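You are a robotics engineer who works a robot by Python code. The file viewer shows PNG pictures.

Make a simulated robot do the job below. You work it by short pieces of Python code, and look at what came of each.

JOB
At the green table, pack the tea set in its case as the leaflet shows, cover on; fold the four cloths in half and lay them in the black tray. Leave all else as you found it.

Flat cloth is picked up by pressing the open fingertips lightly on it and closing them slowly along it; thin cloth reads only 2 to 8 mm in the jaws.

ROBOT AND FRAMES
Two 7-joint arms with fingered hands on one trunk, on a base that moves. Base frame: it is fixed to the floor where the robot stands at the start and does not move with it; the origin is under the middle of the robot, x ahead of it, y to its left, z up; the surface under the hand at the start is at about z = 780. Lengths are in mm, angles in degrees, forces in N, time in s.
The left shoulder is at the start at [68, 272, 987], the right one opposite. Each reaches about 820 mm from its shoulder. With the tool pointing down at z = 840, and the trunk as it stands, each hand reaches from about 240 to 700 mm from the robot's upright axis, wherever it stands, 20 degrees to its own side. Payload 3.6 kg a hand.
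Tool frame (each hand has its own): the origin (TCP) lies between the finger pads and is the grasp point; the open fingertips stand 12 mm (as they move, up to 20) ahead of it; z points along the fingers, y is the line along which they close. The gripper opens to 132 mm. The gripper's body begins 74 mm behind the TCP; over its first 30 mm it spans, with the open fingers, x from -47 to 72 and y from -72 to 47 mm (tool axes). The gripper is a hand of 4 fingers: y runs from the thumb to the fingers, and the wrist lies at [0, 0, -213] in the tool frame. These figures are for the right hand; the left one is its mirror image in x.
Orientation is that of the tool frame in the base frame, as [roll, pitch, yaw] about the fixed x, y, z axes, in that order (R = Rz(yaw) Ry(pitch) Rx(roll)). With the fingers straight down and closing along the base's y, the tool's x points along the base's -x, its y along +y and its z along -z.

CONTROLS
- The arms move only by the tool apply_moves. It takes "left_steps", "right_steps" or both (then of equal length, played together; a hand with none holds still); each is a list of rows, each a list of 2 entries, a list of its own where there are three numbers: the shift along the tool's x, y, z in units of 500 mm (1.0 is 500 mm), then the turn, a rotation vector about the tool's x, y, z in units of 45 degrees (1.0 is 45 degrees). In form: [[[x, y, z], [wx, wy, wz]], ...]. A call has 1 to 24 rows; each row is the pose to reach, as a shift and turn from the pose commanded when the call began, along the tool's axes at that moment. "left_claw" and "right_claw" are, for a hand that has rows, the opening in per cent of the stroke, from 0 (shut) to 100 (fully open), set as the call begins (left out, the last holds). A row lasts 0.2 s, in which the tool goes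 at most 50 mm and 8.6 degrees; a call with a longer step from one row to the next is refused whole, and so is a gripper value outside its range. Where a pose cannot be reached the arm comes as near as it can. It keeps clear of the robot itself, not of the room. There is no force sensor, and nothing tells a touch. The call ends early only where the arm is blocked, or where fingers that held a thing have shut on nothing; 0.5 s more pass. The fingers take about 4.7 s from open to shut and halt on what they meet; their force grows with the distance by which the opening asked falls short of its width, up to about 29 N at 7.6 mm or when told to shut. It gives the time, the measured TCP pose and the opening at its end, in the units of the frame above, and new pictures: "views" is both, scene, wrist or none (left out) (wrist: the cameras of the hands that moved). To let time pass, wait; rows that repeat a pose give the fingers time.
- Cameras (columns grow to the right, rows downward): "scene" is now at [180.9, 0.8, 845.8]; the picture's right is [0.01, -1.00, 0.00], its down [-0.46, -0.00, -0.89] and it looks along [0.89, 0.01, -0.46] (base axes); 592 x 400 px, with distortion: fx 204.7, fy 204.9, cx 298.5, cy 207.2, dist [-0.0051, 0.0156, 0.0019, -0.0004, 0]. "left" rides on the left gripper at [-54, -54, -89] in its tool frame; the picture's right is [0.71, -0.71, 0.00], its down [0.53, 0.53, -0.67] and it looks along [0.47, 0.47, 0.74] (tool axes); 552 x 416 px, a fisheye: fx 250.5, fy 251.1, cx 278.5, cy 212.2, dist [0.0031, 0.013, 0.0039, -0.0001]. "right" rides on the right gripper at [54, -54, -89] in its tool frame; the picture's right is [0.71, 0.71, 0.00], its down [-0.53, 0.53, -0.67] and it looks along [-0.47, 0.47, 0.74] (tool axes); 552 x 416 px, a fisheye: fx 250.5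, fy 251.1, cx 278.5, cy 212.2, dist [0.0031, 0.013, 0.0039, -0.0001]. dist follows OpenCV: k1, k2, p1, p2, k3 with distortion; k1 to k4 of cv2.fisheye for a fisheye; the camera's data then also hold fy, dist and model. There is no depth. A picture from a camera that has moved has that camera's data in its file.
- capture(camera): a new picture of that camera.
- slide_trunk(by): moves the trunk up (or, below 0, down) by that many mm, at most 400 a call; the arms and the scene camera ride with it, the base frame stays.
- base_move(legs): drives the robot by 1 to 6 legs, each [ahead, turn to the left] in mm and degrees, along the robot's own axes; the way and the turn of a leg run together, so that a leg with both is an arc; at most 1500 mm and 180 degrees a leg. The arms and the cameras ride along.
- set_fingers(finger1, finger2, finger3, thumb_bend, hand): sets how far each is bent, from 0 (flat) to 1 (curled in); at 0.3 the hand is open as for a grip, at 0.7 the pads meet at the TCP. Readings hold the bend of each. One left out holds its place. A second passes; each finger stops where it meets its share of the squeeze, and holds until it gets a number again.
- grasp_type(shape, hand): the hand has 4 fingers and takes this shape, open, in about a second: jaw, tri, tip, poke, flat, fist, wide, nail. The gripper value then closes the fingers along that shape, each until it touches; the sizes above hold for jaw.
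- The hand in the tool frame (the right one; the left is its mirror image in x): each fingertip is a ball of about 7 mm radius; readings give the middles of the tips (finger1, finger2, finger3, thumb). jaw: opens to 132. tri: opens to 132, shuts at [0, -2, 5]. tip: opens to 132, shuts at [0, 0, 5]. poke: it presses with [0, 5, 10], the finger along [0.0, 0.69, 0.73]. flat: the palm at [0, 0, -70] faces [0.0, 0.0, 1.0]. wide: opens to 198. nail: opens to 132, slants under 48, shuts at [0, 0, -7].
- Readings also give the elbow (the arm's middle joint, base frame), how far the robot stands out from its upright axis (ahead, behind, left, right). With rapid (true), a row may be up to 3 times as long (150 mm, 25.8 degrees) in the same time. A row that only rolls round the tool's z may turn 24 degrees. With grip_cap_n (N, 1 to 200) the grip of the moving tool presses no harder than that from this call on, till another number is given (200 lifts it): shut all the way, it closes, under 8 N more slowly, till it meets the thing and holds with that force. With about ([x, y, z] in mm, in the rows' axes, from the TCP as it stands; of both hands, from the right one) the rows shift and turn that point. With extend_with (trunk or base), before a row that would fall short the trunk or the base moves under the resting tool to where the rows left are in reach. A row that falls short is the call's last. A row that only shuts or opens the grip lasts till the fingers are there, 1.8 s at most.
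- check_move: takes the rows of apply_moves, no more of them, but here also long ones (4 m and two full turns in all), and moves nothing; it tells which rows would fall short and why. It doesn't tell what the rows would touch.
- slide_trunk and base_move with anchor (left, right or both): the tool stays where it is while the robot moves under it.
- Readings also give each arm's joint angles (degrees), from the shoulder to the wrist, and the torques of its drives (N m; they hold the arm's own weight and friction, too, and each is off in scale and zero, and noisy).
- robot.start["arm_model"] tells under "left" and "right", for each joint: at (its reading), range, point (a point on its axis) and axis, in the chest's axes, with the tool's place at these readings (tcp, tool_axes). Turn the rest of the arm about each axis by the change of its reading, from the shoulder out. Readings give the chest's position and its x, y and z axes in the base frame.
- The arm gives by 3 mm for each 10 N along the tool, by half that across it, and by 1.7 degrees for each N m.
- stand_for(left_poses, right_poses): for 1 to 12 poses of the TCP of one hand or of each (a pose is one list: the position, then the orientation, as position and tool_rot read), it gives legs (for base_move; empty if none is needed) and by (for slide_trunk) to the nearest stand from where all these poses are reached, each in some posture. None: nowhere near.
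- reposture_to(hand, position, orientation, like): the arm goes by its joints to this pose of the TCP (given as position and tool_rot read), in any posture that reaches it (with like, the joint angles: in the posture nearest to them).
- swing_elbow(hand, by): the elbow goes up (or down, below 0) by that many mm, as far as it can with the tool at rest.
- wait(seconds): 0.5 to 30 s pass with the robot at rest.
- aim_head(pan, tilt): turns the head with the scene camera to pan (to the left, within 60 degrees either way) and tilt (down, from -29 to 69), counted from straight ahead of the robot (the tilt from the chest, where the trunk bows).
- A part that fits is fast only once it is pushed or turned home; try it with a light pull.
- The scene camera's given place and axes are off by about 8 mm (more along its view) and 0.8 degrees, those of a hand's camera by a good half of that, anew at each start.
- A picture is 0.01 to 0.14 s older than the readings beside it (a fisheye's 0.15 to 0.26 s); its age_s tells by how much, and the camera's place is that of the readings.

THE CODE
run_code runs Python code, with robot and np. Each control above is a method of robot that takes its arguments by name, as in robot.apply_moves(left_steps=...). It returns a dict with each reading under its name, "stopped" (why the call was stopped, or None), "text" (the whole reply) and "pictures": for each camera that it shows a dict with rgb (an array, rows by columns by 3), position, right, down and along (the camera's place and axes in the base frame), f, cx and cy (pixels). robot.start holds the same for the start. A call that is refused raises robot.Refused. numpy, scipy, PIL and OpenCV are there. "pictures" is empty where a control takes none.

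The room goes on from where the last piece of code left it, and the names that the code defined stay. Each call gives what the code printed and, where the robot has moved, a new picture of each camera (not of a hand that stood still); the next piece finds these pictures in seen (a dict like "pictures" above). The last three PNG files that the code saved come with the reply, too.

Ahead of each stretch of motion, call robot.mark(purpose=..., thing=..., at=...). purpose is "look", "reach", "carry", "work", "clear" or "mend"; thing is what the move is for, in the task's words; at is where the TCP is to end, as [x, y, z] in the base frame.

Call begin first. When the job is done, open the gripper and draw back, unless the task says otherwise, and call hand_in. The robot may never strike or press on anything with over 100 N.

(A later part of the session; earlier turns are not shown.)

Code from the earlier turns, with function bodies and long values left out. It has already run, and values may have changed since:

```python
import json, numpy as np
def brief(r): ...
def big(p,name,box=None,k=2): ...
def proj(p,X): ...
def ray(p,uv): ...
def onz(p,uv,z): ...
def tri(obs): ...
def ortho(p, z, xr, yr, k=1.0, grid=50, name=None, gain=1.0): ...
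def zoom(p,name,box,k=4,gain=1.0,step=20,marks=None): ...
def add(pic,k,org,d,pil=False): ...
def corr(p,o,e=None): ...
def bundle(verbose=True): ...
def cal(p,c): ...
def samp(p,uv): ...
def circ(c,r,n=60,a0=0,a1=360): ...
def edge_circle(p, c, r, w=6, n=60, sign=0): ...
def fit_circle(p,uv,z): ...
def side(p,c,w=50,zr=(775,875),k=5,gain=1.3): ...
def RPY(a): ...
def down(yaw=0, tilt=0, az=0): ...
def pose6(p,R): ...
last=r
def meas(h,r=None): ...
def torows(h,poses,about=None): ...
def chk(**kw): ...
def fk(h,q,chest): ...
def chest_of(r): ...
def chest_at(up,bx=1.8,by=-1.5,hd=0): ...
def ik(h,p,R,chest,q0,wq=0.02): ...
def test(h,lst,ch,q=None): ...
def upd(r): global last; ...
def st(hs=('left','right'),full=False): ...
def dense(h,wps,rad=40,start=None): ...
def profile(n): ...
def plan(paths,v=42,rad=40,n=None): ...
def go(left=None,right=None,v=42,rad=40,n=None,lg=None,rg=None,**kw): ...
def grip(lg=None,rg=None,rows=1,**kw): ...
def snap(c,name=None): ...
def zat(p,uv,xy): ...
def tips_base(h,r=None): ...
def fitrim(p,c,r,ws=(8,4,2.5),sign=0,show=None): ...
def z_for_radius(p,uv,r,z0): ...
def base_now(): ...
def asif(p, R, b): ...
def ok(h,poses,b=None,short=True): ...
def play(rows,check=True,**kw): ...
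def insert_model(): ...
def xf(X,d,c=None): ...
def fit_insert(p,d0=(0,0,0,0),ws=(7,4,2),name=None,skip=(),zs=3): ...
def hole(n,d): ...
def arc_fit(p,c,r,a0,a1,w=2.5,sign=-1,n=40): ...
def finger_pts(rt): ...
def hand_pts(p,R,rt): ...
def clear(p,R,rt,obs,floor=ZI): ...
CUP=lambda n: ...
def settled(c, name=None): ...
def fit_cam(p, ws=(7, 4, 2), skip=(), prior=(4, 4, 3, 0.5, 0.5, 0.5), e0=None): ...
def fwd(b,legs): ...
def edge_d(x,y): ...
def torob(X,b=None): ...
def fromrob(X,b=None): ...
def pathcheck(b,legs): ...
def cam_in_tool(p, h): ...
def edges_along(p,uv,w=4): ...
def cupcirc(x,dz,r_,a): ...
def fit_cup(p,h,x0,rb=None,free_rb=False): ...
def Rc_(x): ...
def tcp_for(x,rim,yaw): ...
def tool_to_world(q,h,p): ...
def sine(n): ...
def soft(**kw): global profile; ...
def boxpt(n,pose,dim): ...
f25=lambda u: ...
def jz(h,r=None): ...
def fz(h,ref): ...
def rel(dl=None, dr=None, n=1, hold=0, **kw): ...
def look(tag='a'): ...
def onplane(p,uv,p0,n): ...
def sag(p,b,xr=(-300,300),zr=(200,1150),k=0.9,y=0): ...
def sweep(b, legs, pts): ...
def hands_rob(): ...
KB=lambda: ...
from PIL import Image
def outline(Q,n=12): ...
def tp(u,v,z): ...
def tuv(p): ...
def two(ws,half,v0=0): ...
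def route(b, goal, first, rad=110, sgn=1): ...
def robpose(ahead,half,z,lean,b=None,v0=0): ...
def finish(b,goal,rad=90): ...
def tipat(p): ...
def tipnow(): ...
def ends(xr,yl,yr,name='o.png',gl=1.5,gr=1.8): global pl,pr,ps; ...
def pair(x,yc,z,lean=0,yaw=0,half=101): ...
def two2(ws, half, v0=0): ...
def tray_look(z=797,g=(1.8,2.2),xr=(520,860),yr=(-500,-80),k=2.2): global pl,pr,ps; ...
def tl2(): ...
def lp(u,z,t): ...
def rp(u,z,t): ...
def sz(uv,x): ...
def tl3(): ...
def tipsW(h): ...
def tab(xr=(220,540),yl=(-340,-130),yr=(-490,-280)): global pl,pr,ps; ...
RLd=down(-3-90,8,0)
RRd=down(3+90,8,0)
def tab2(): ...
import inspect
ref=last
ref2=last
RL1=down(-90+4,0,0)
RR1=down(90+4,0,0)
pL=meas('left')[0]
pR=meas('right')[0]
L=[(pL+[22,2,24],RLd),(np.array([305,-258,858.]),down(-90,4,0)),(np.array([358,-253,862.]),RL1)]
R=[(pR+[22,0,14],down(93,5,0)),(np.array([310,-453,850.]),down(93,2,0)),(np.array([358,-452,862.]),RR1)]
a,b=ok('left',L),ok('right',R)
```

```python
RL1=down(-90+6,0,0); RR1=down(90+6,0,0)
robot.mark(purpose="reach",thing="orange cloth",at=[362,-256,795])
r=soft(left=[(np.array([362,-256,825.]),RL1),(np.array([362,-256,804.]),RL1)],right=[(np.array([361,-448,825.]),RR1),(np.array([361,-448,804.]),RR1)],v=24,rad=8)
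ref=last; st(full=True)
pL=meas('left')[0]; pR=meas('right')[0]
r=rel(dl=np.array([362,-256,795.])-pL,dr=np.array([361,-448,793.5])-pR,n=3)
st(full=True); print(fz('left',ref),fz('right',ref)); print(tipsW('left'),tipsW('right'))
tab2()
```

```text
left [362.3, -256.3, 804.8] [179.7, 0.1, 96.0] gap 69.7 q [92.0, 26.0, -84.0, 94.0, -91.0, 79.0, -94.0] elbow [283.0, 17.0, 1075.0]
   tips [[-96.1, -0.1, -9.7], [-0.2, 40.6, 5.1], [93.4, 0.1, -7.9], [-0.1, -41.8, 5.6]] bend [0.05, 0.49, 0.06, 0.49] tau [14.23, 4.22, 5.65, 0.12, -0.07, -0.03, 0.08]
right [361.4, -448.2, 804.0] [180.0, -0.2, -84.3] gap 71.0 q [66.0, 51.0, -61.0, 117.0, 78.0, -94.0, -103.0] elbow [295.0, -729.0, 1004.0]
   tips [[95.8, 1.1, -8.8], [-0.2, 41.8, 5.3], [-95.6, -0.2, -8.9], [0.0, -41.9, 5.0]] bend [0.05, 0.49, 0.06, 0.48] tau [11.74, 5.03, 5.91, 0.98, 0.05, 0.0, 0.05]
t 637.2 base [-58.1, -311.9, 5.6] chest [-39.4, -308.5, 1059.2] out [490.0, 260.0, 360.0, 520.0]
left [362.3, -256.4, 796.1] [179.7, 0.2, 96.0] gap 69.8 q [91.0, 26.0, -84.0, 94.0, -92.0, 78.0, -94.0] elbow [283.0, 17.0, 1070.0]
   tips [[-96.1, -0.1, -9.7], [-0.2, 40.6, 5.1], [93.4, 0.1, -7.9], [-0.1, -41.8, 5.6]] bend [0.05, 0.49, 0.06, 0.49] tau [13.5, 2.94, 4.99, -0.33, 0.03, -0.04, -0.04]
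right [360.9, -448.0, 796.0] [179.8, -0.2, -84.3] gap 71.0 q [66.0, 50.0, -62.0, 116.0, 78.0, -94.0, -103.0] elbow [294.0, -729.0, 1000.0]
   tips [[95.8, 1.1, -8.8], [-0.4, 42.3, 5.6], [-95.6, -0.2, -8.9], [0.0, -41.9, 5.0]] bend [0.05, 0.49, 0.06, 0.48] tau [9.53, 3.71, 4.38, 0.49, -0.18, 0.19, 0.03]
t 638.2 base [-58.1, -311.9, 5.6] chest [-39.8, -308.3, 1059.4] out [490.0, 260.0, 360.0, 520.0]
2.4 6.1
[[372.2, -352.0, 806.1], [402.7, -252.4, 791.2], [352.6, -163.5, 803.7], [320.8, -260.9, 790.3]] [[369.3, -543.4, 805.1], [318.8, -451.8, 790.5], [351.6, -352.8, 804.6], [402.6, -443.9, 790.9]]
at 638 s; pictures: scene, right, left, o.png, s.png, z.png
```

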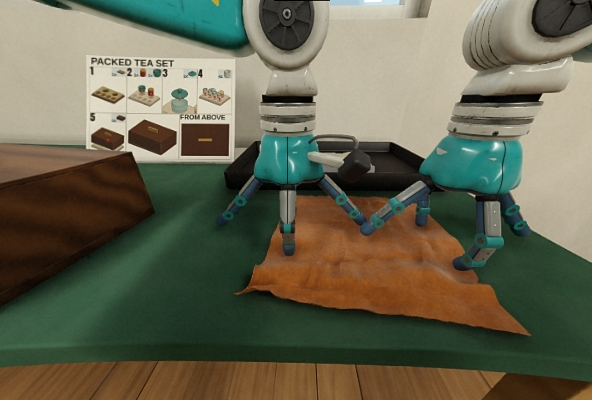

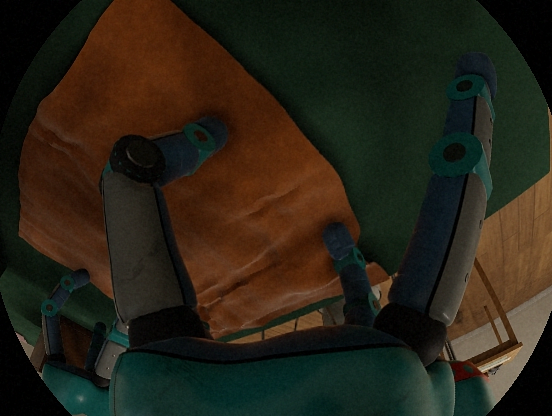

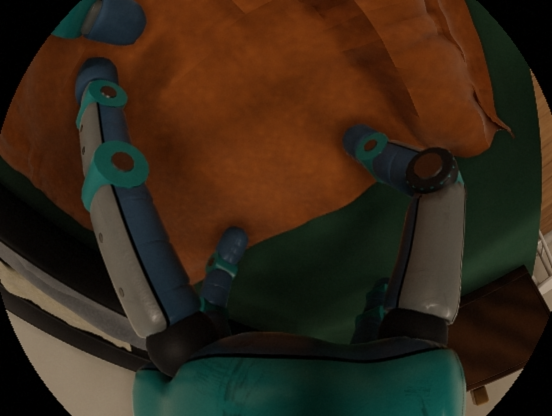

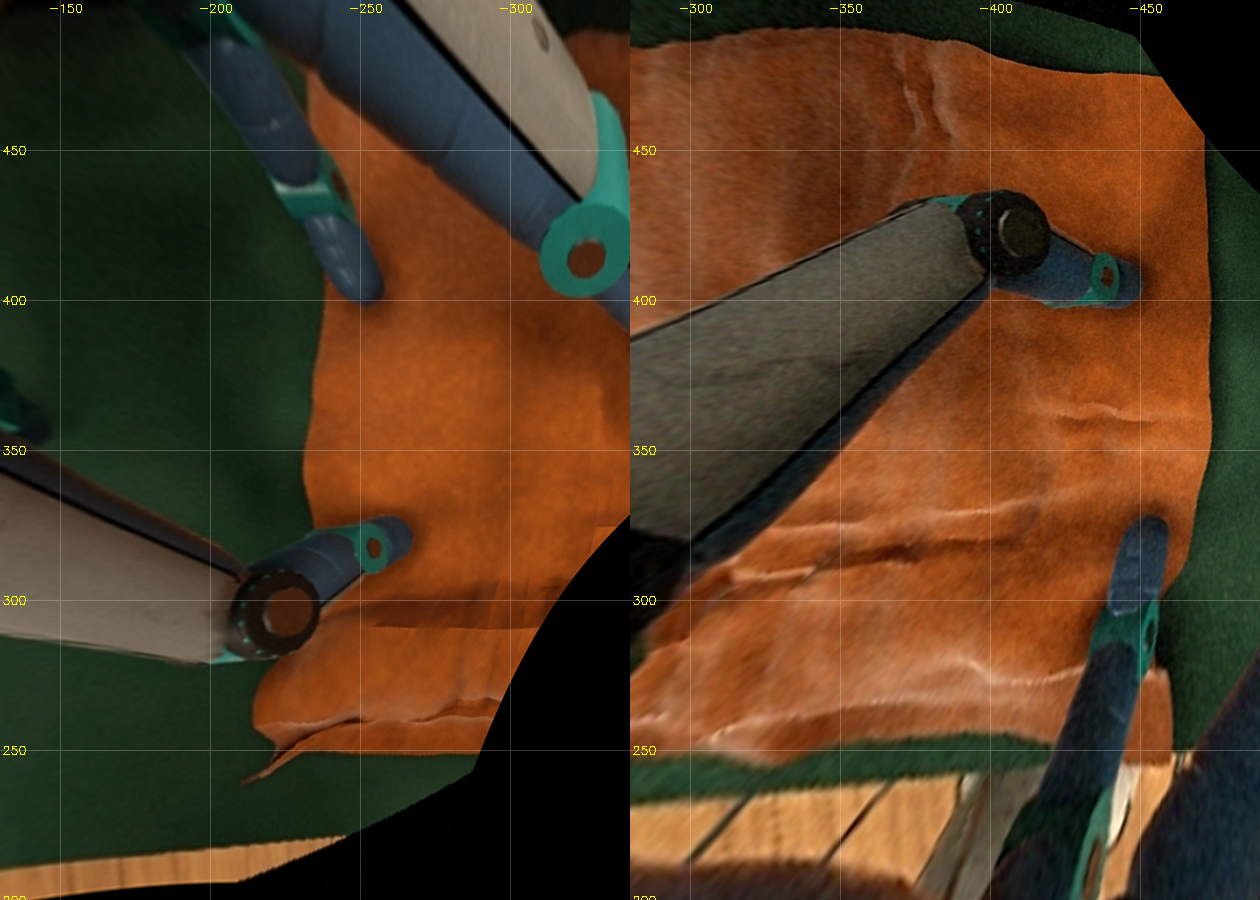

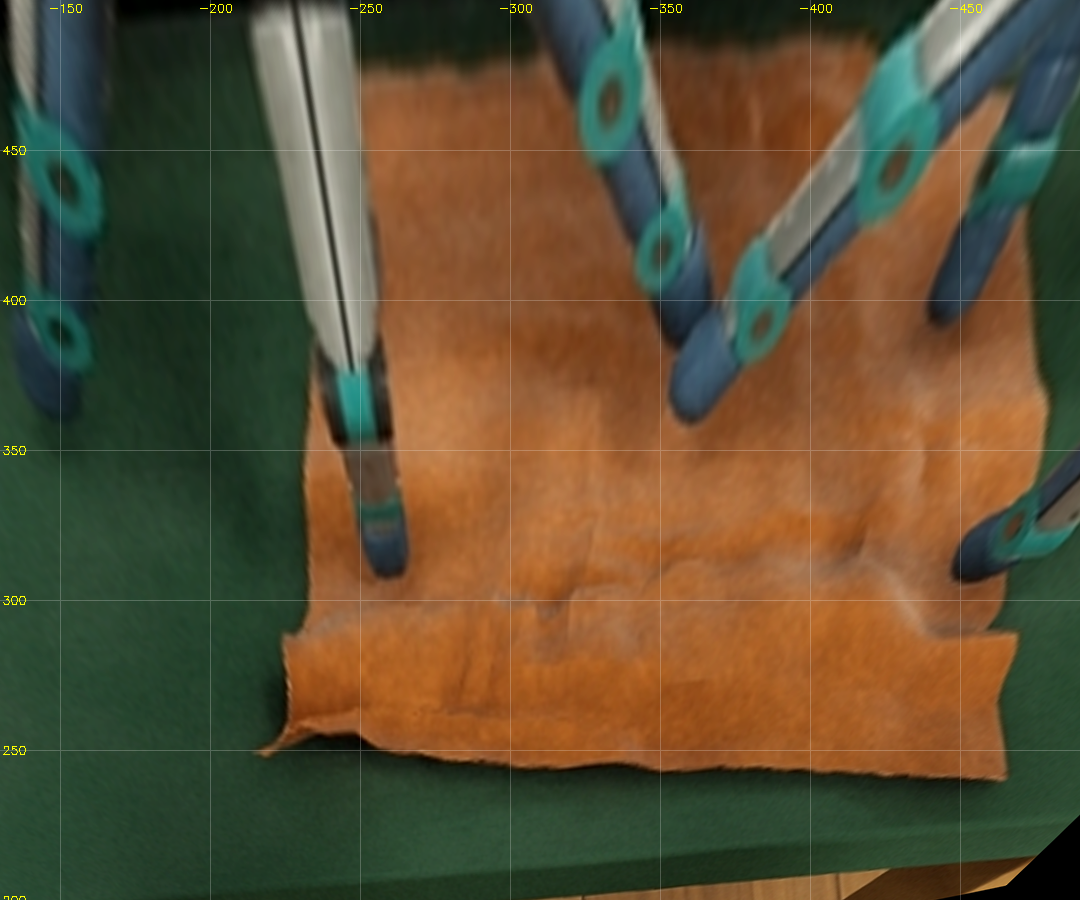

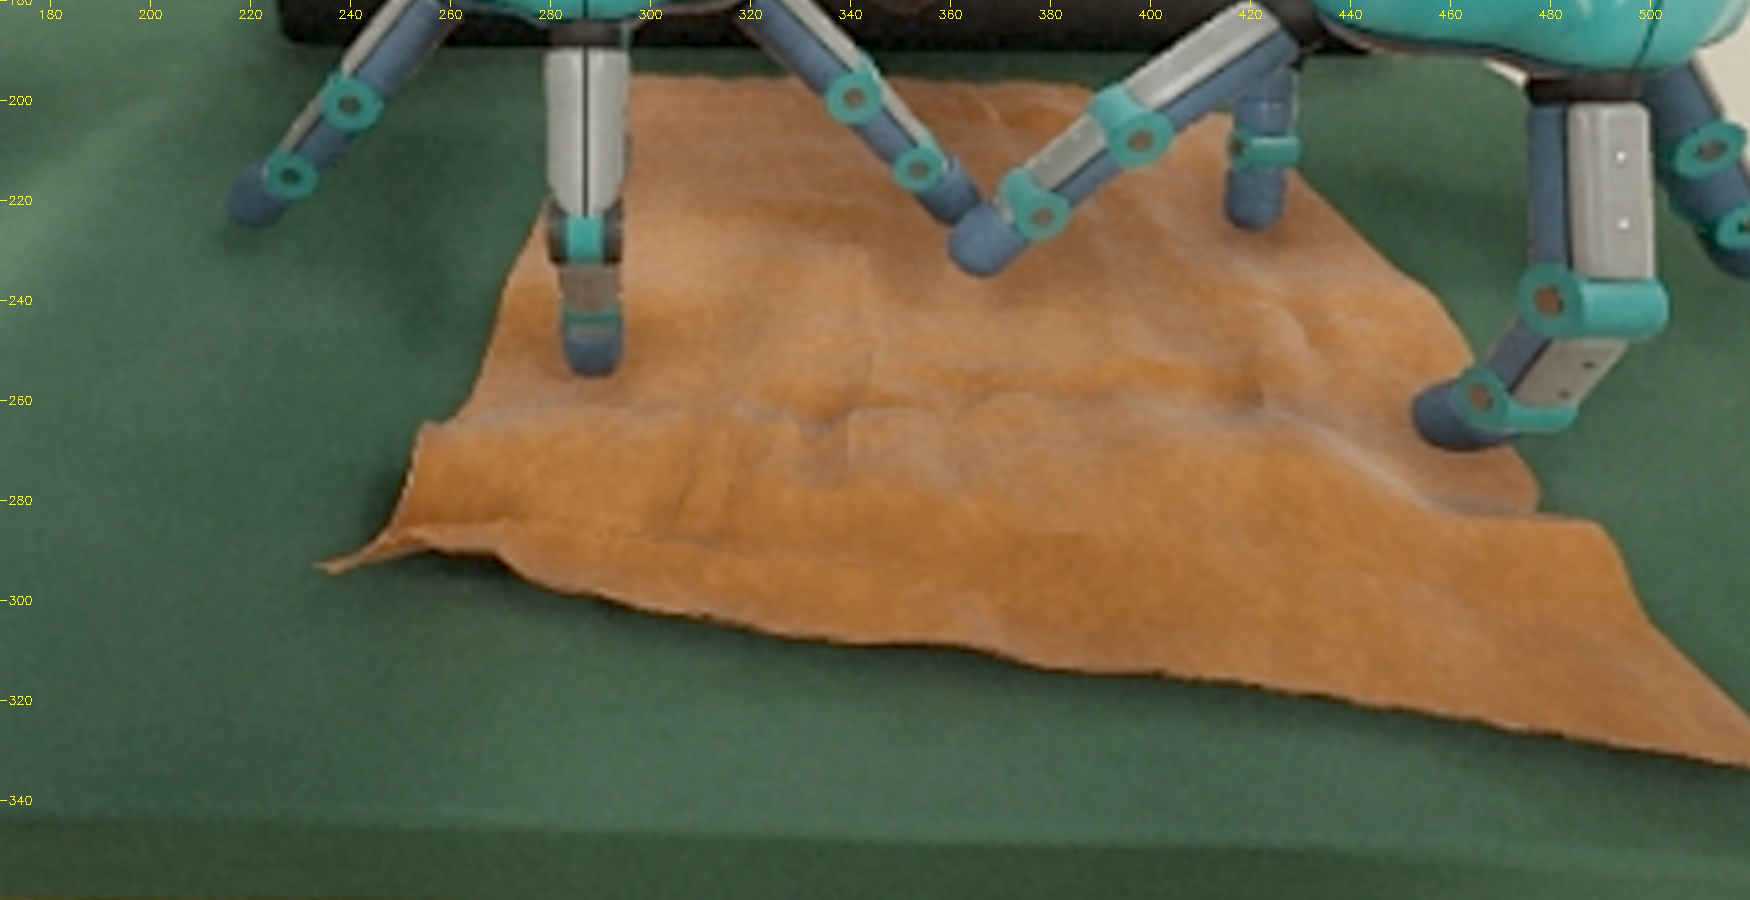

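```python
robot.mark(purpose="work",thing="orange cloth",at=[362,-256,795])
r=rel(dl=(0,0,-0.9),dr=(0,0,0.7),n=1,hold=3,left_claw=36/1.32,right_claw=36/1.32,grip_cap_n=7)
st(full=True); print(fz('left',ref),fz('right',ref)); print(tipsW('left'),tipsW('right'))
tab2()
```

```text
STOPPED: stopped in row 4 (right hand): the held thing left the tool; the commanded pose is now the measured one
left [362.0, -255.8, 794.9] [179.8, -0.2, 96.1] gap 30.9 q [91.0, 26.0, -84.0, 93.0, -91.0, 78.0, -94.0] elbow [284.0, 16.0, 1069.0]
   tips [[-88.9, -0.3, -3.9], [-0.2, 20.1, 4.4], [88.6, -0.4, -3.6], [0.3, -18.4, 3.8]] bend [0.13, 0.63, 0.14, 0.62] tau [14.16, 3.46, 5.12, -0.09, 0.11, -0.03, 0.05]
right [361.0, -447.7, 795.2] [-179.9, -0.2, -84.3] gap 34.6 q [66.0, 50.0, -62.0, 117.0, 77.0, -94.0, -103.0] elbow [294.0, -729.0, 999.0]
   tips [[95.0, -0.1, -7.3], [-0.4, 21.0, 3.4], [-93.8, 0.2, -7.4], [0.2, -23.5, 5.0]] bend [0.07, 0.62, 0.08, 0.59] tau [11.04, 5.06, 5.37, 1.06, 0.18, -0.04, 0.05]
t 640.3 base [-58.1, -311.9, 5.6] chest [-39.4, -308.3, 1059.3] out [480.0, 260.0, 360.0, 520.0]
1.1 1.9
[[371.1, -344.2, 798.5], [382.0, -253.8, 790.6], [352.2, -167.8, 798.8], [343.7, -257.4, 791.0]] [[370.5, -542.2, 802.8], [340.1, -449.4, 791.8], [351.5, -354.4, 802.3], [384.4, -445.6, 790.2]]
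at 640 s; pictures: scene, right, left, o.png, s.png, z.png
```

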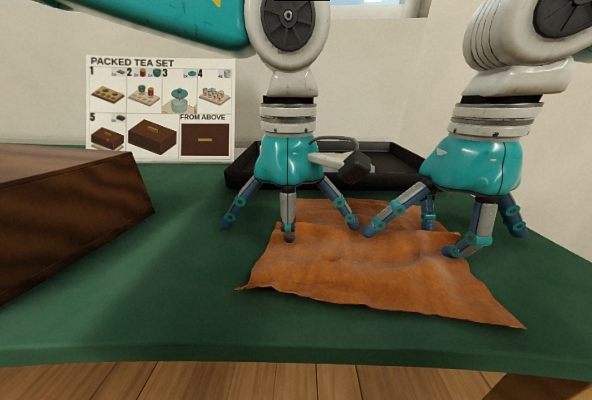

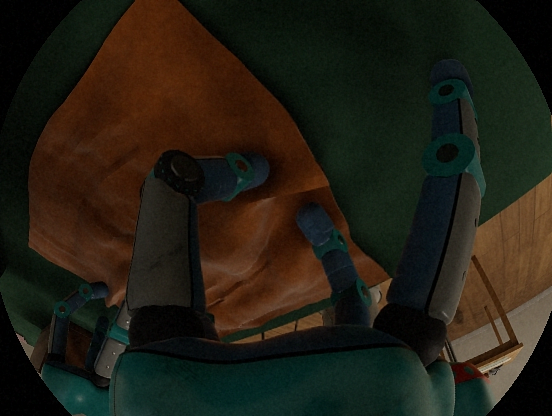

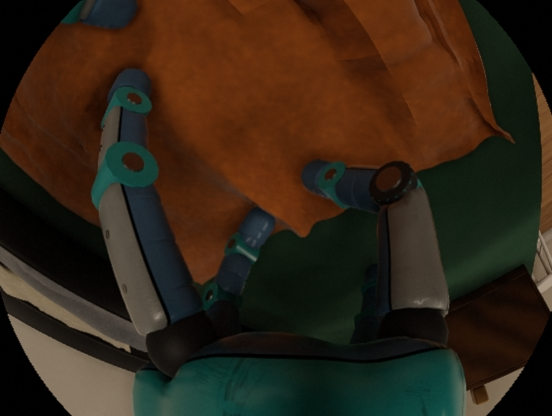

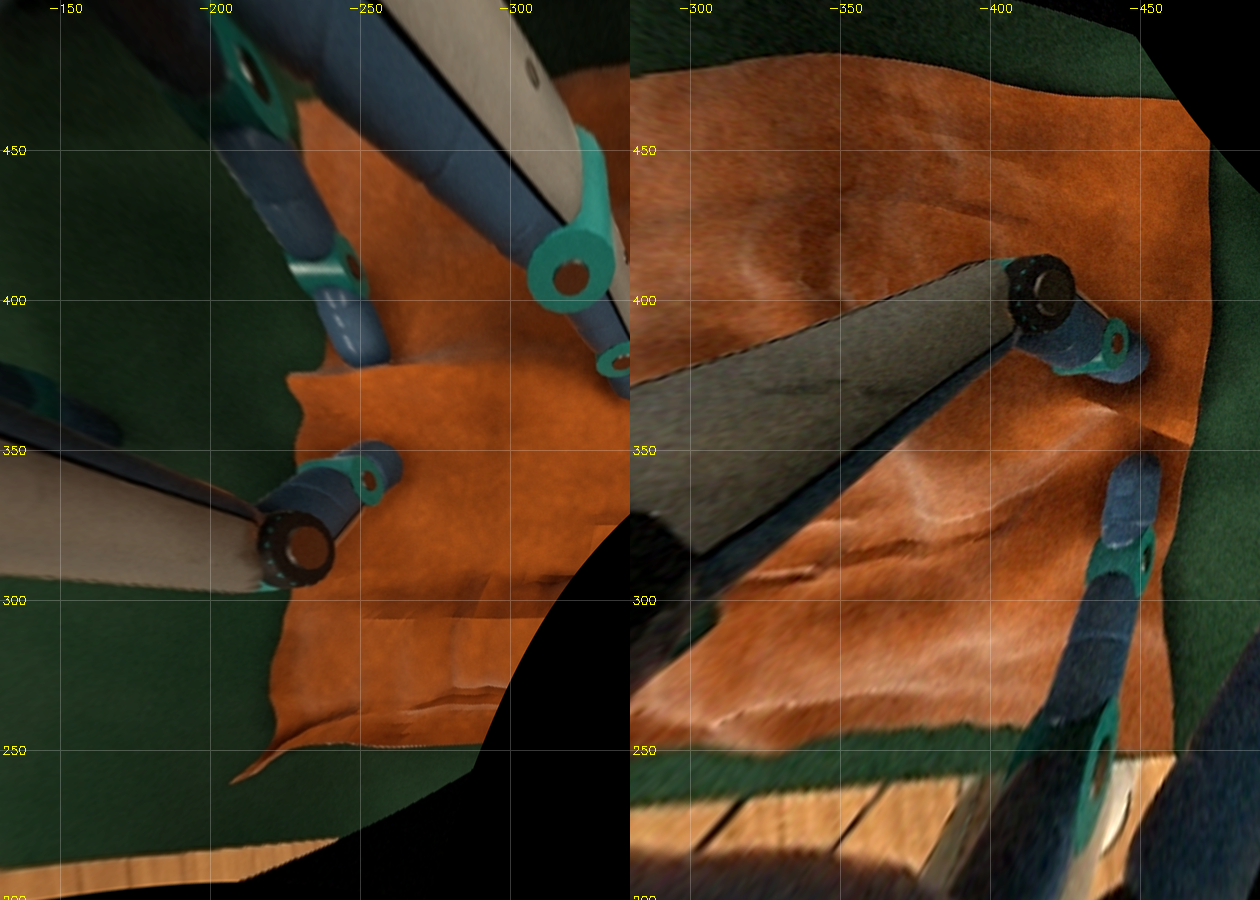

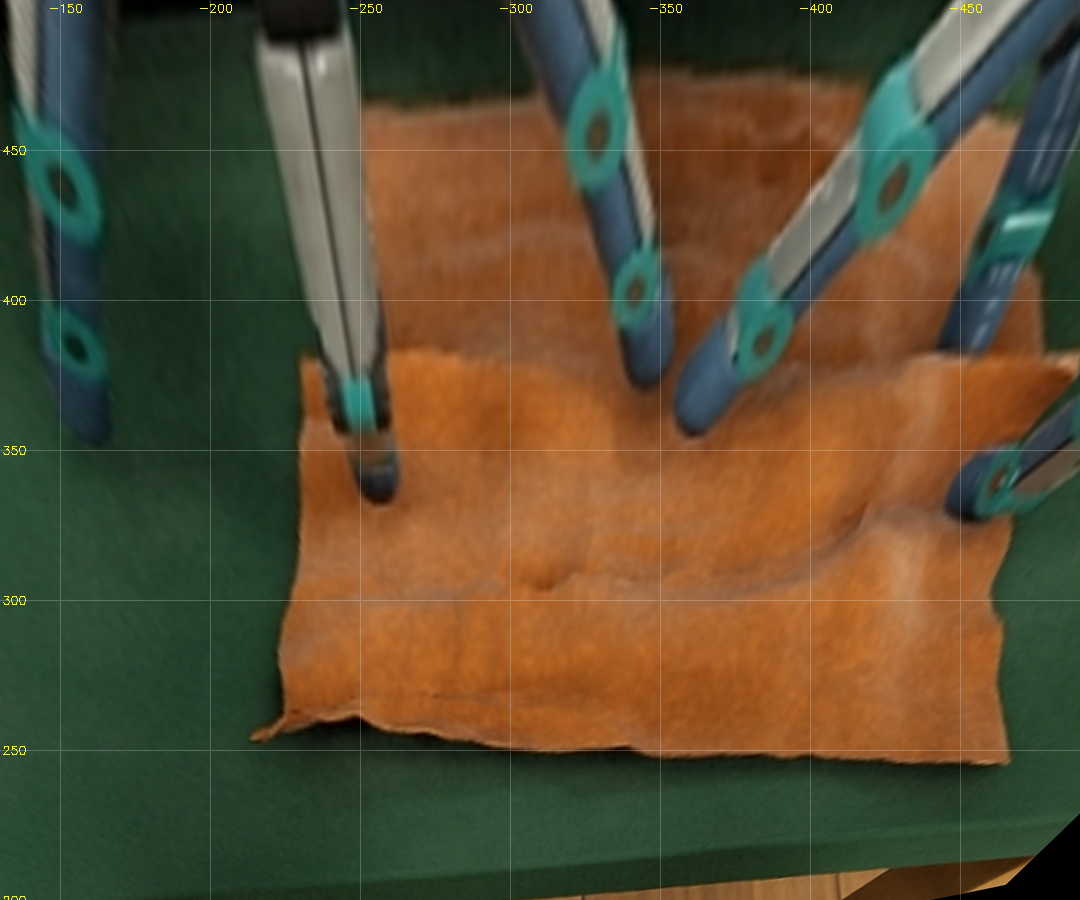

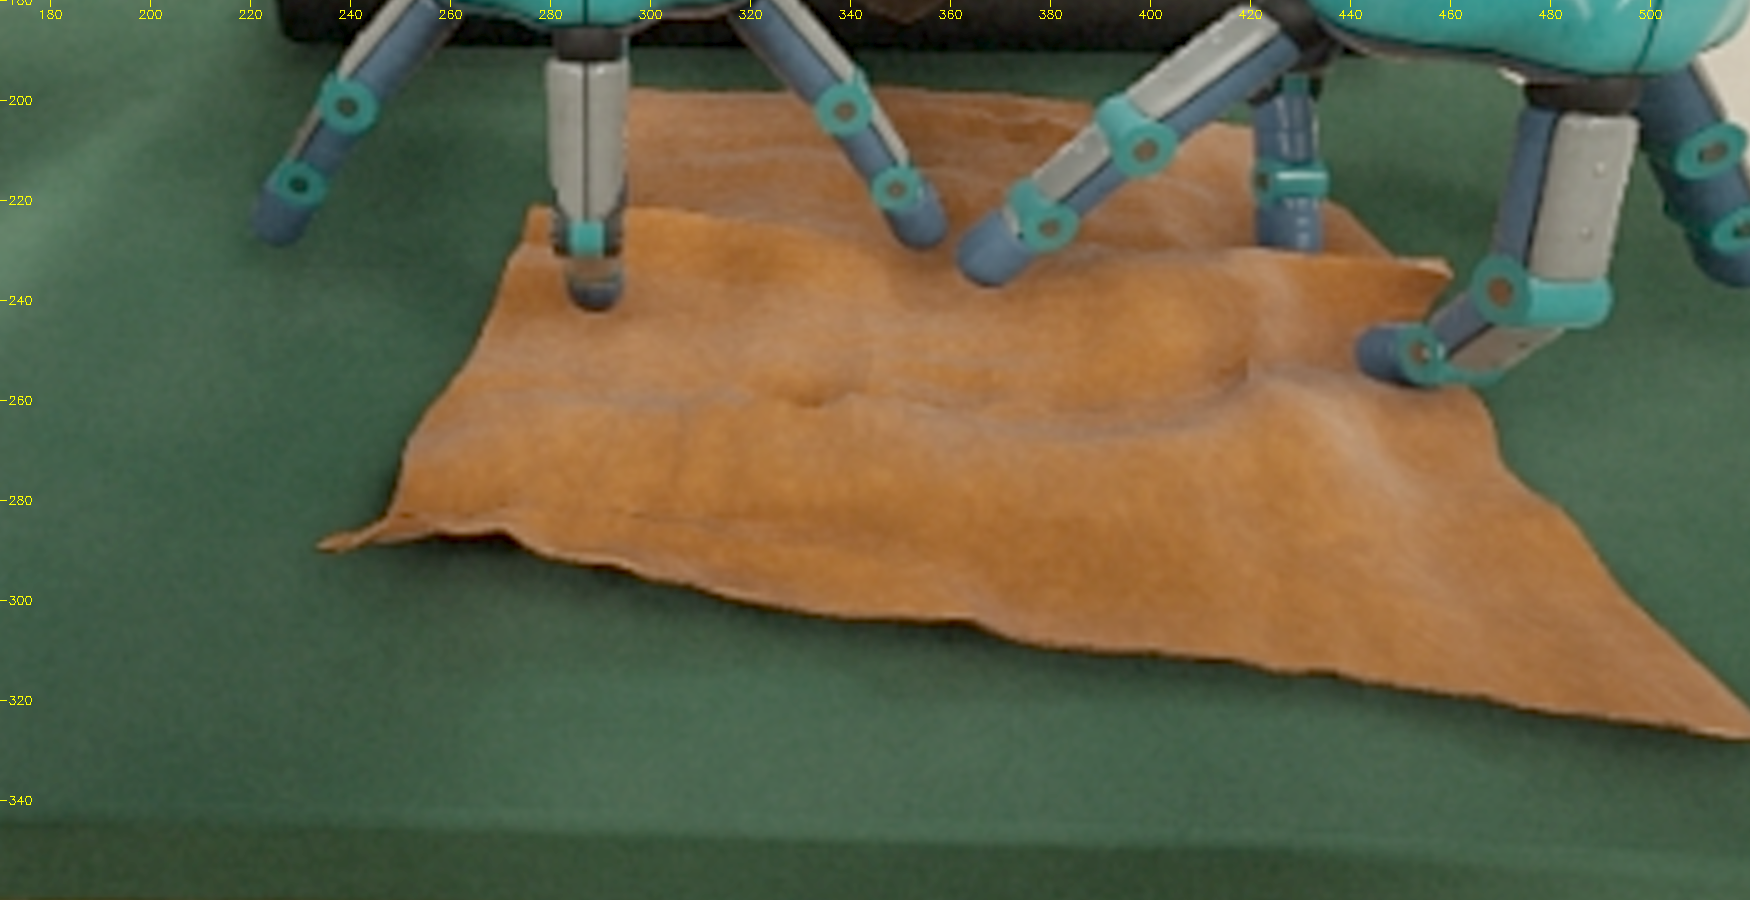

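```python
r=rel(dl=(0,0,-1.2),dr=(0,0,-1.3),n=1,hold=5,left_claw=0,right_claw=0,grip_cap_n=7)
st(full=True); print(fz('left',ref),fz('right',ref)); print(tipsW('left'),tipsW('right'))
tab2()
```

```text
left [362.5, -255.8, 793.5] [179.8, -0.2, 96.1] gap 14.2 q [91.0, 26.0, -85.0, 93.0, -92.0, 78.0, -94.0] elbow [284.0, 16.0, 1069.0]
   tips [[-77.2, -0.1, 2.9], [-0.1, 7.1, 1.5], [74.8, -0.5, 4.7], [-0.3, -6.9, 1.5]] bend [0.27, 0.71, 0.28, 0.67] tau [13.96, 3.66, 5.37, 0.11, 0.12, 0.15, 0.07]
right [361.9, -447.5, 794.0] [-180.0, -0.2, -84.3] gap 12.7 q [66.0, 50.0, -62.0, 116.0, 77.0, -94.0, -103.0] elbow [294.0, -728.0, 998.0]
   tips [[75.8, -0.1, 4.1], [0.1, 10.1, 1.7], [-77.2, -0.3, 2.8], [0.1, -4.1, 2.8]] bend [0.27, 0.7, 0.26, 0.69] tau [11.47, 4.3, 5.58, 0.9, 0.06, 0.03, 0.01]
t 642.8 base [-58.1, -311.9, 5.6] chest [-39.1, -308.5, 1059.4] out [480.0, 260.0, 360.0, 520.0]
1.0 1.1
[[370.6, -332.6, 790.3], [369.6, -255.1, 792.0], [354.1, -181.5, 789.1], [355.7, -256.8, 792.0]] [[369.5, -522.9, 790.2], [351.9, -448.6, 792.3], [354.5, -370.7, 790.9], [366.0, -447.2, 791.2]]
at 643 s; pictures: scene, right, left, o.png, s.png, z.png
```

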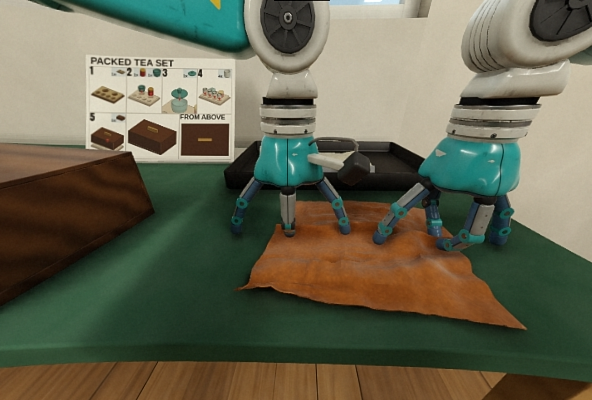

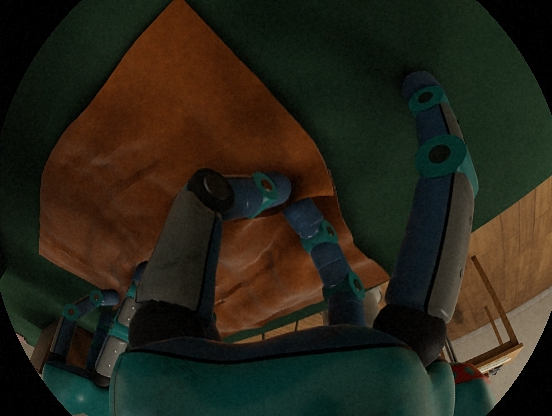

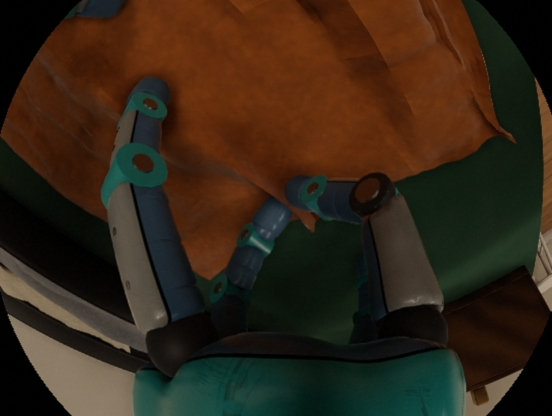

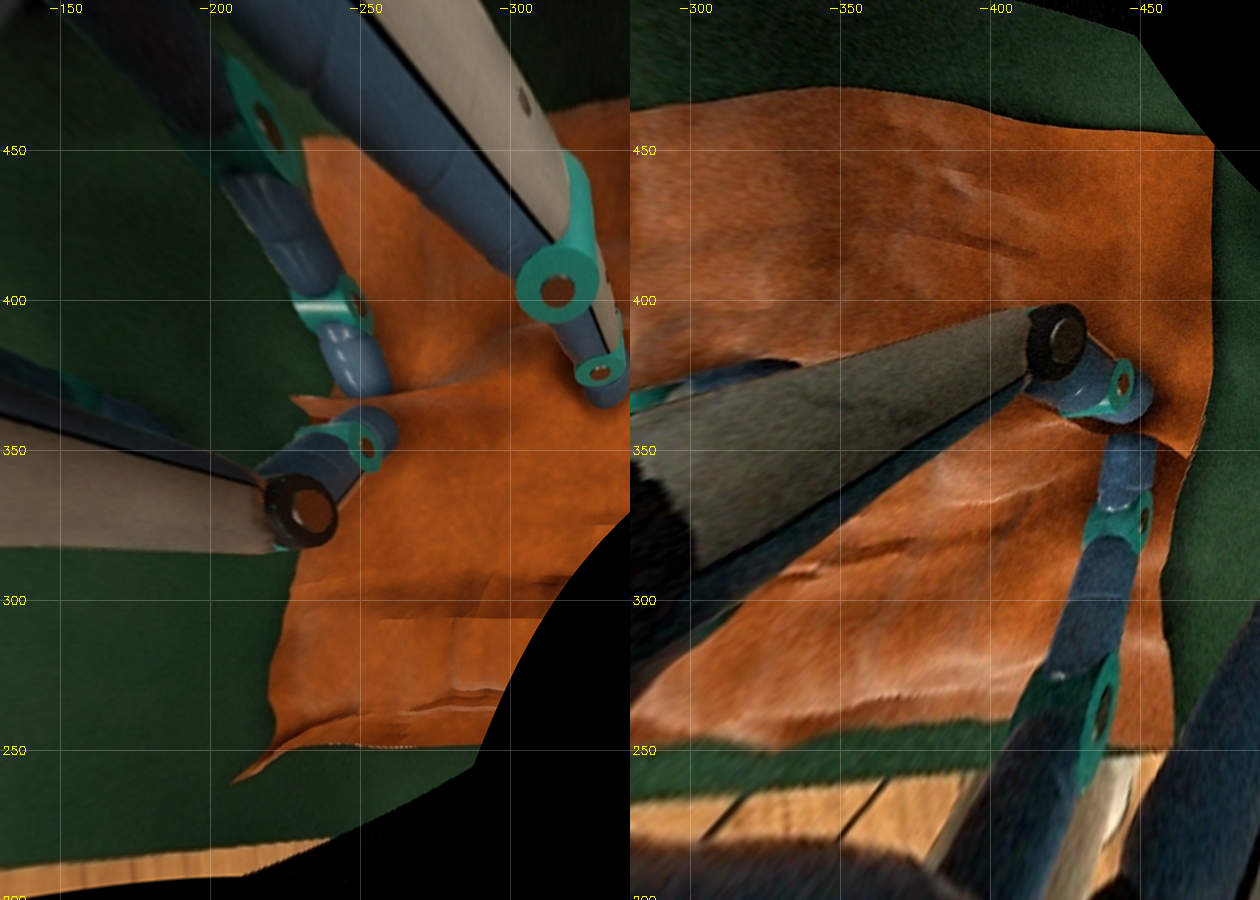

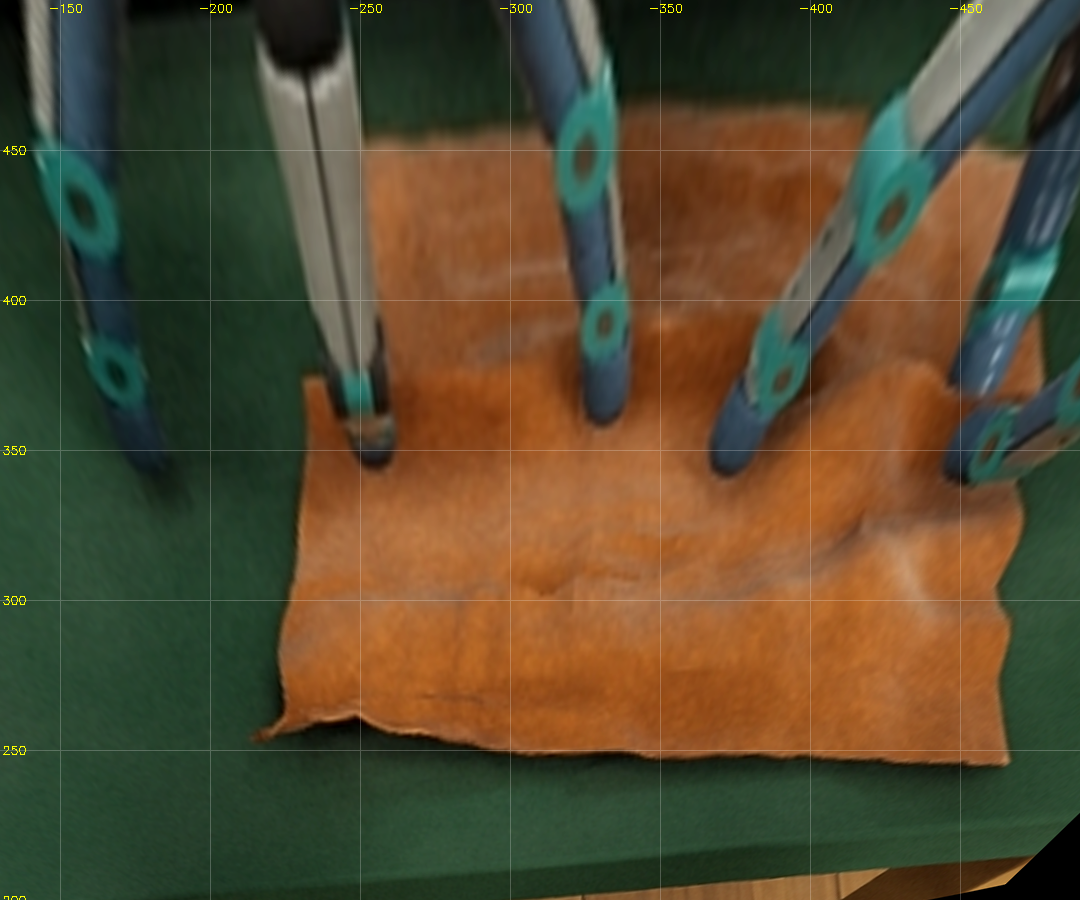

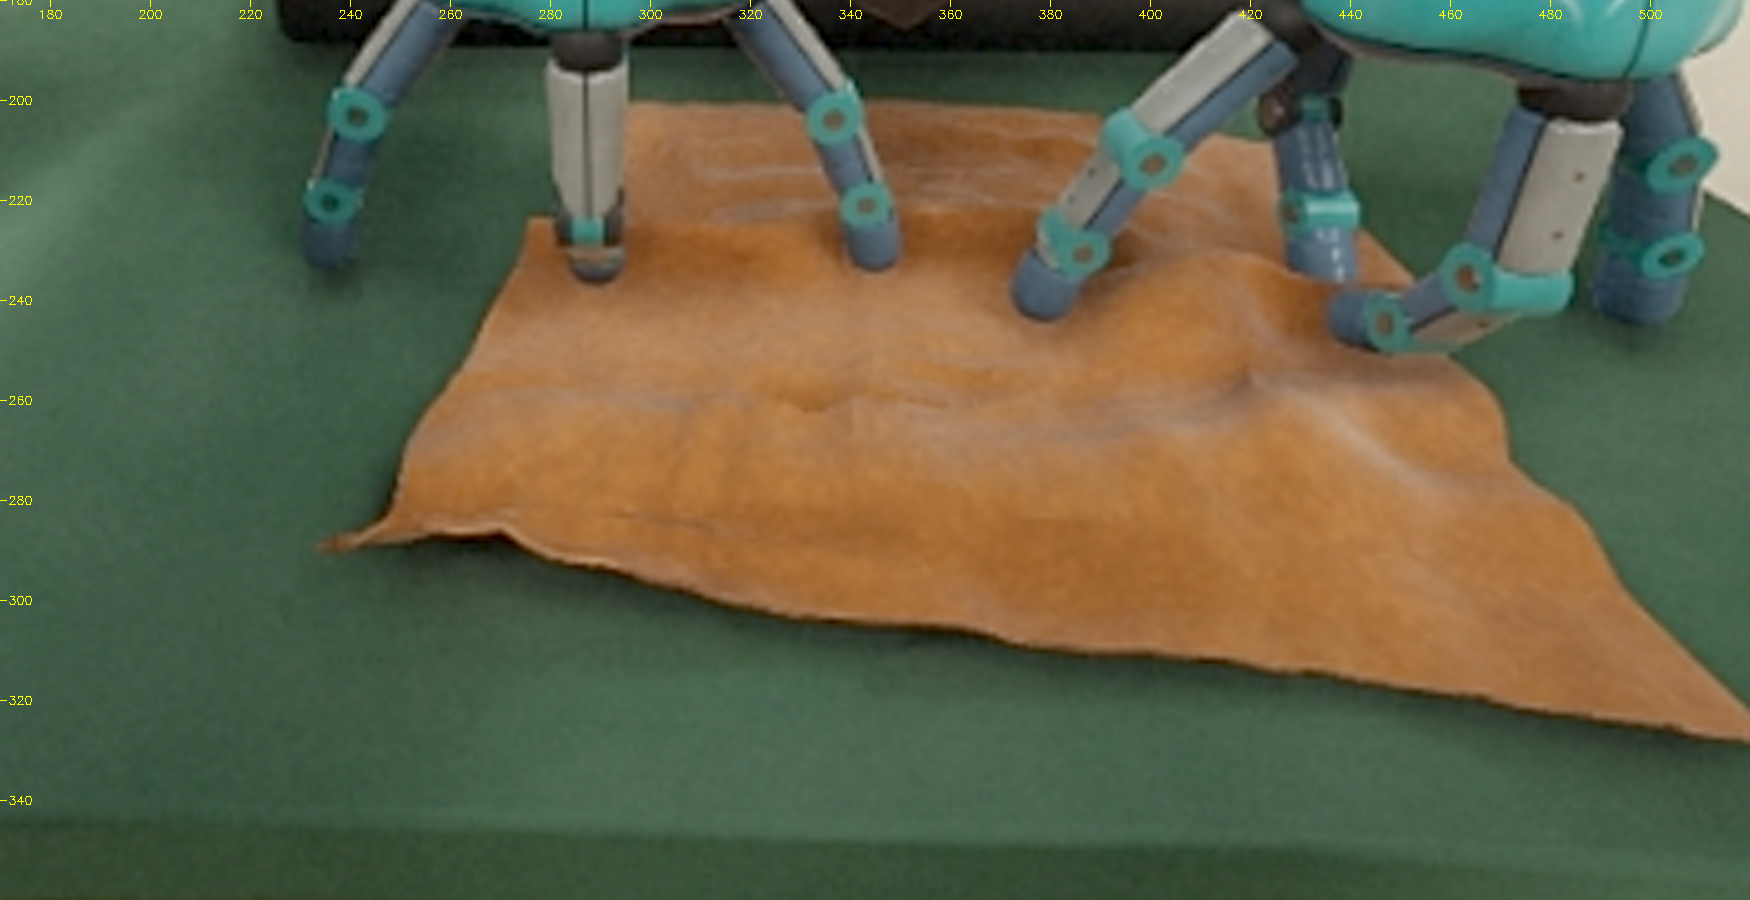

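```python
robot.mark(purpose="work",thing="orange cloth",at=[420,-250,985])
pL=meas('left')[0]; pR=meas('right')[0]
def od(yaw,t): return down(yaw+6,t,5)
L=[(pL+[0,0,25],RL1),(pL+[-6,0,110],RL1),(np.array([372,-254,965.]),od(-90,6))]
R=[(pR+[0,0,25],RR1),(pR+[-4,0,110],RR1),(np.array([378,-447,965.]),od(90,6))]
a,b=ok('left',L),ok('right',R); print(a,b)
if 'short' not in a+b:
    r=soft(left=L,right=R,v=20,rad=20)
    r=upd(robot.wait(seconds=0.6))
    st(full=True)
    pl,pr,ps=look()
```

```text
every row is in reach every row is in reach
left [371.9, -254.4, 964.3] [174.0, -0.1, 96.0] gap 7.9 q [106.0, 32.0, -74.0, 95.0, -81.0, 90.0, -94.0] elbow [271.0, 22.0, 1166.0]
   tips [[-75.6, -0.1, 4.2], [-0.8, 7.7, 2.7], [74.8, -0.5, 4.7], [0.0, -4.1, 3.8]] bend [0.27, 0.7, 0.28, 0.69] tau [13.96, 4.2, 5.58, -1.29, -0.02, 0.03, 0.04]
right [378.1, -447.1, 965.1] [-174.0, 0.0, -84.2] gap 12.9 q [88.0, 58.0, -57.0, 116.0, 96.0, -100.0, -102.0] elbow [302.0, -727.0, 1118.0]
   tips [[75.0, -0.4, 3.7], [-0.3, 8.8, 0.5], [-74.8, 0.4, 4.1], [0.2, -4.7, 1.5]] bend [0.28, 0.7, 0.28, 0.69] tau [11.49, 3.82, 5.86, -0.71, -0.03, 0.01, 0.05]
t 646.6 base [-58.1, -311.9, 5.6] chest [-39.1, -308.5, 1059.8] out [480.0, 260.0, 360.0, 520.0]
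at 647 s; pictures: scene, right, left, a.png
```

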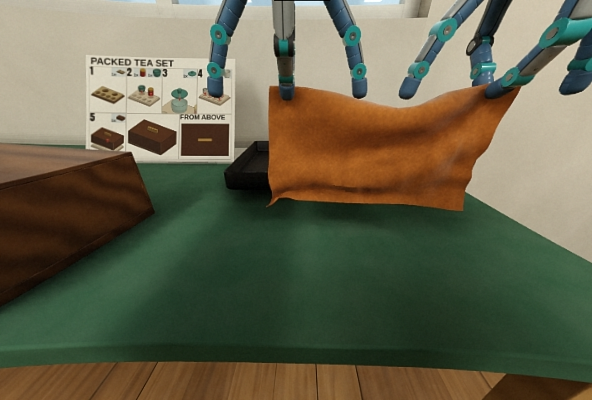

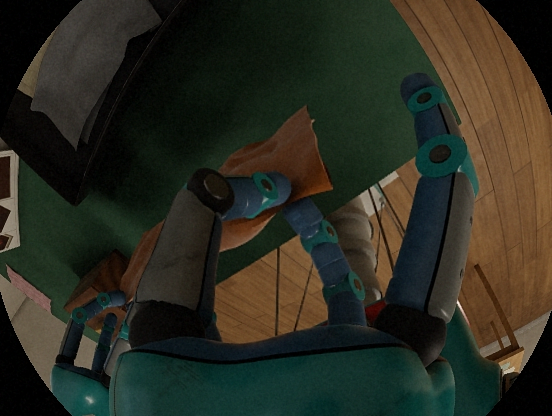

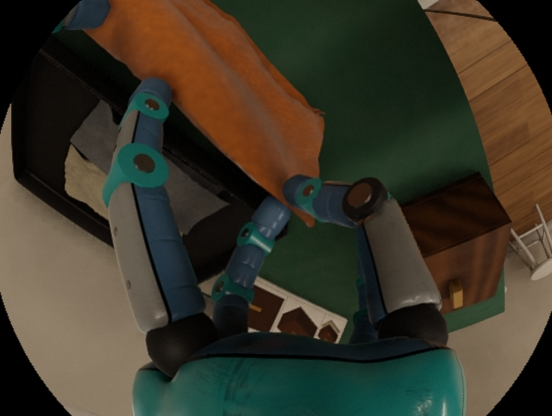

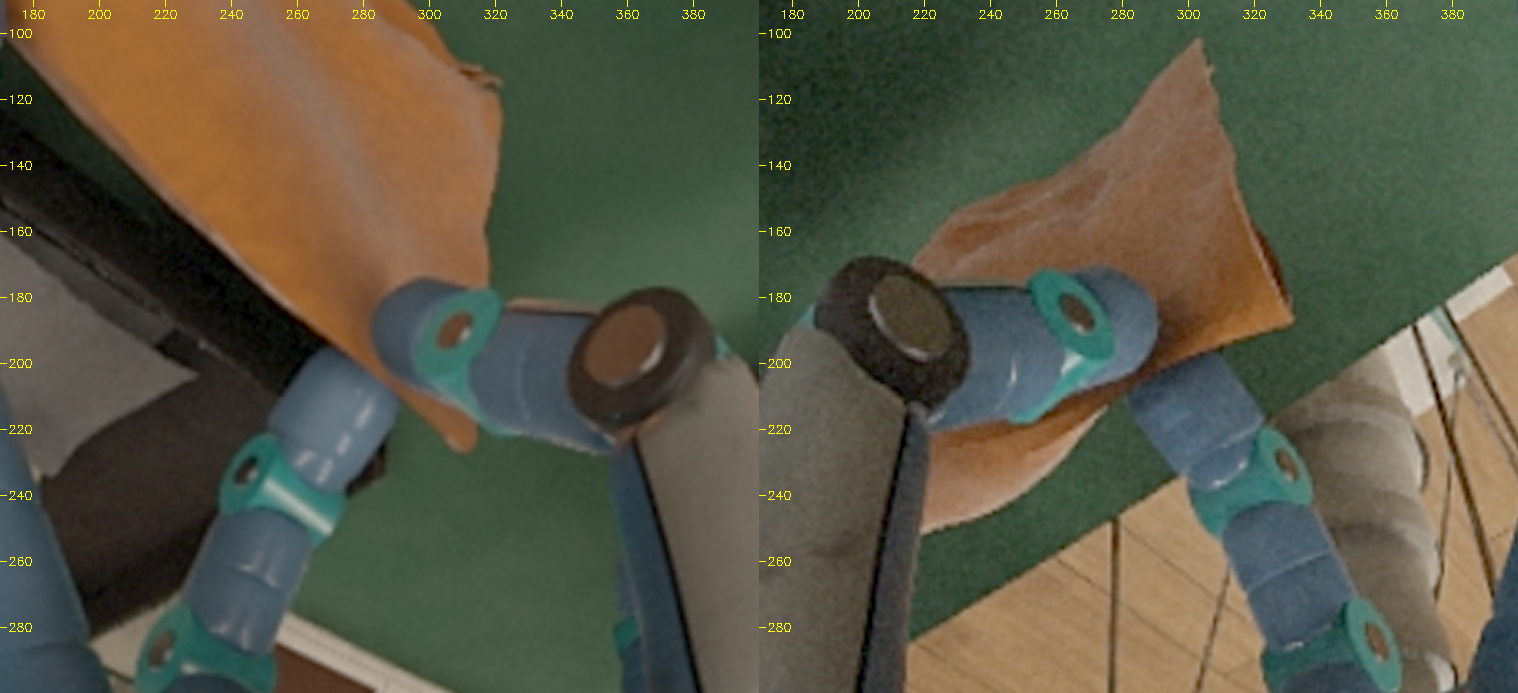

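```python
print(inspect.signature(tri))
zoom(ps,'z.png',(240,60,540,230),6,1.5)
a=zoom(pr,None,(270,85,350,145),10,1.8,step=10); b=zoom(pl,None,(280,90,360,150),10,1.8,step=10)
Image.fromarray(np.hstack([b,a])).save('a.png')
```

```text
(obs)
at 647 s; pictures: z.png, a.png
```

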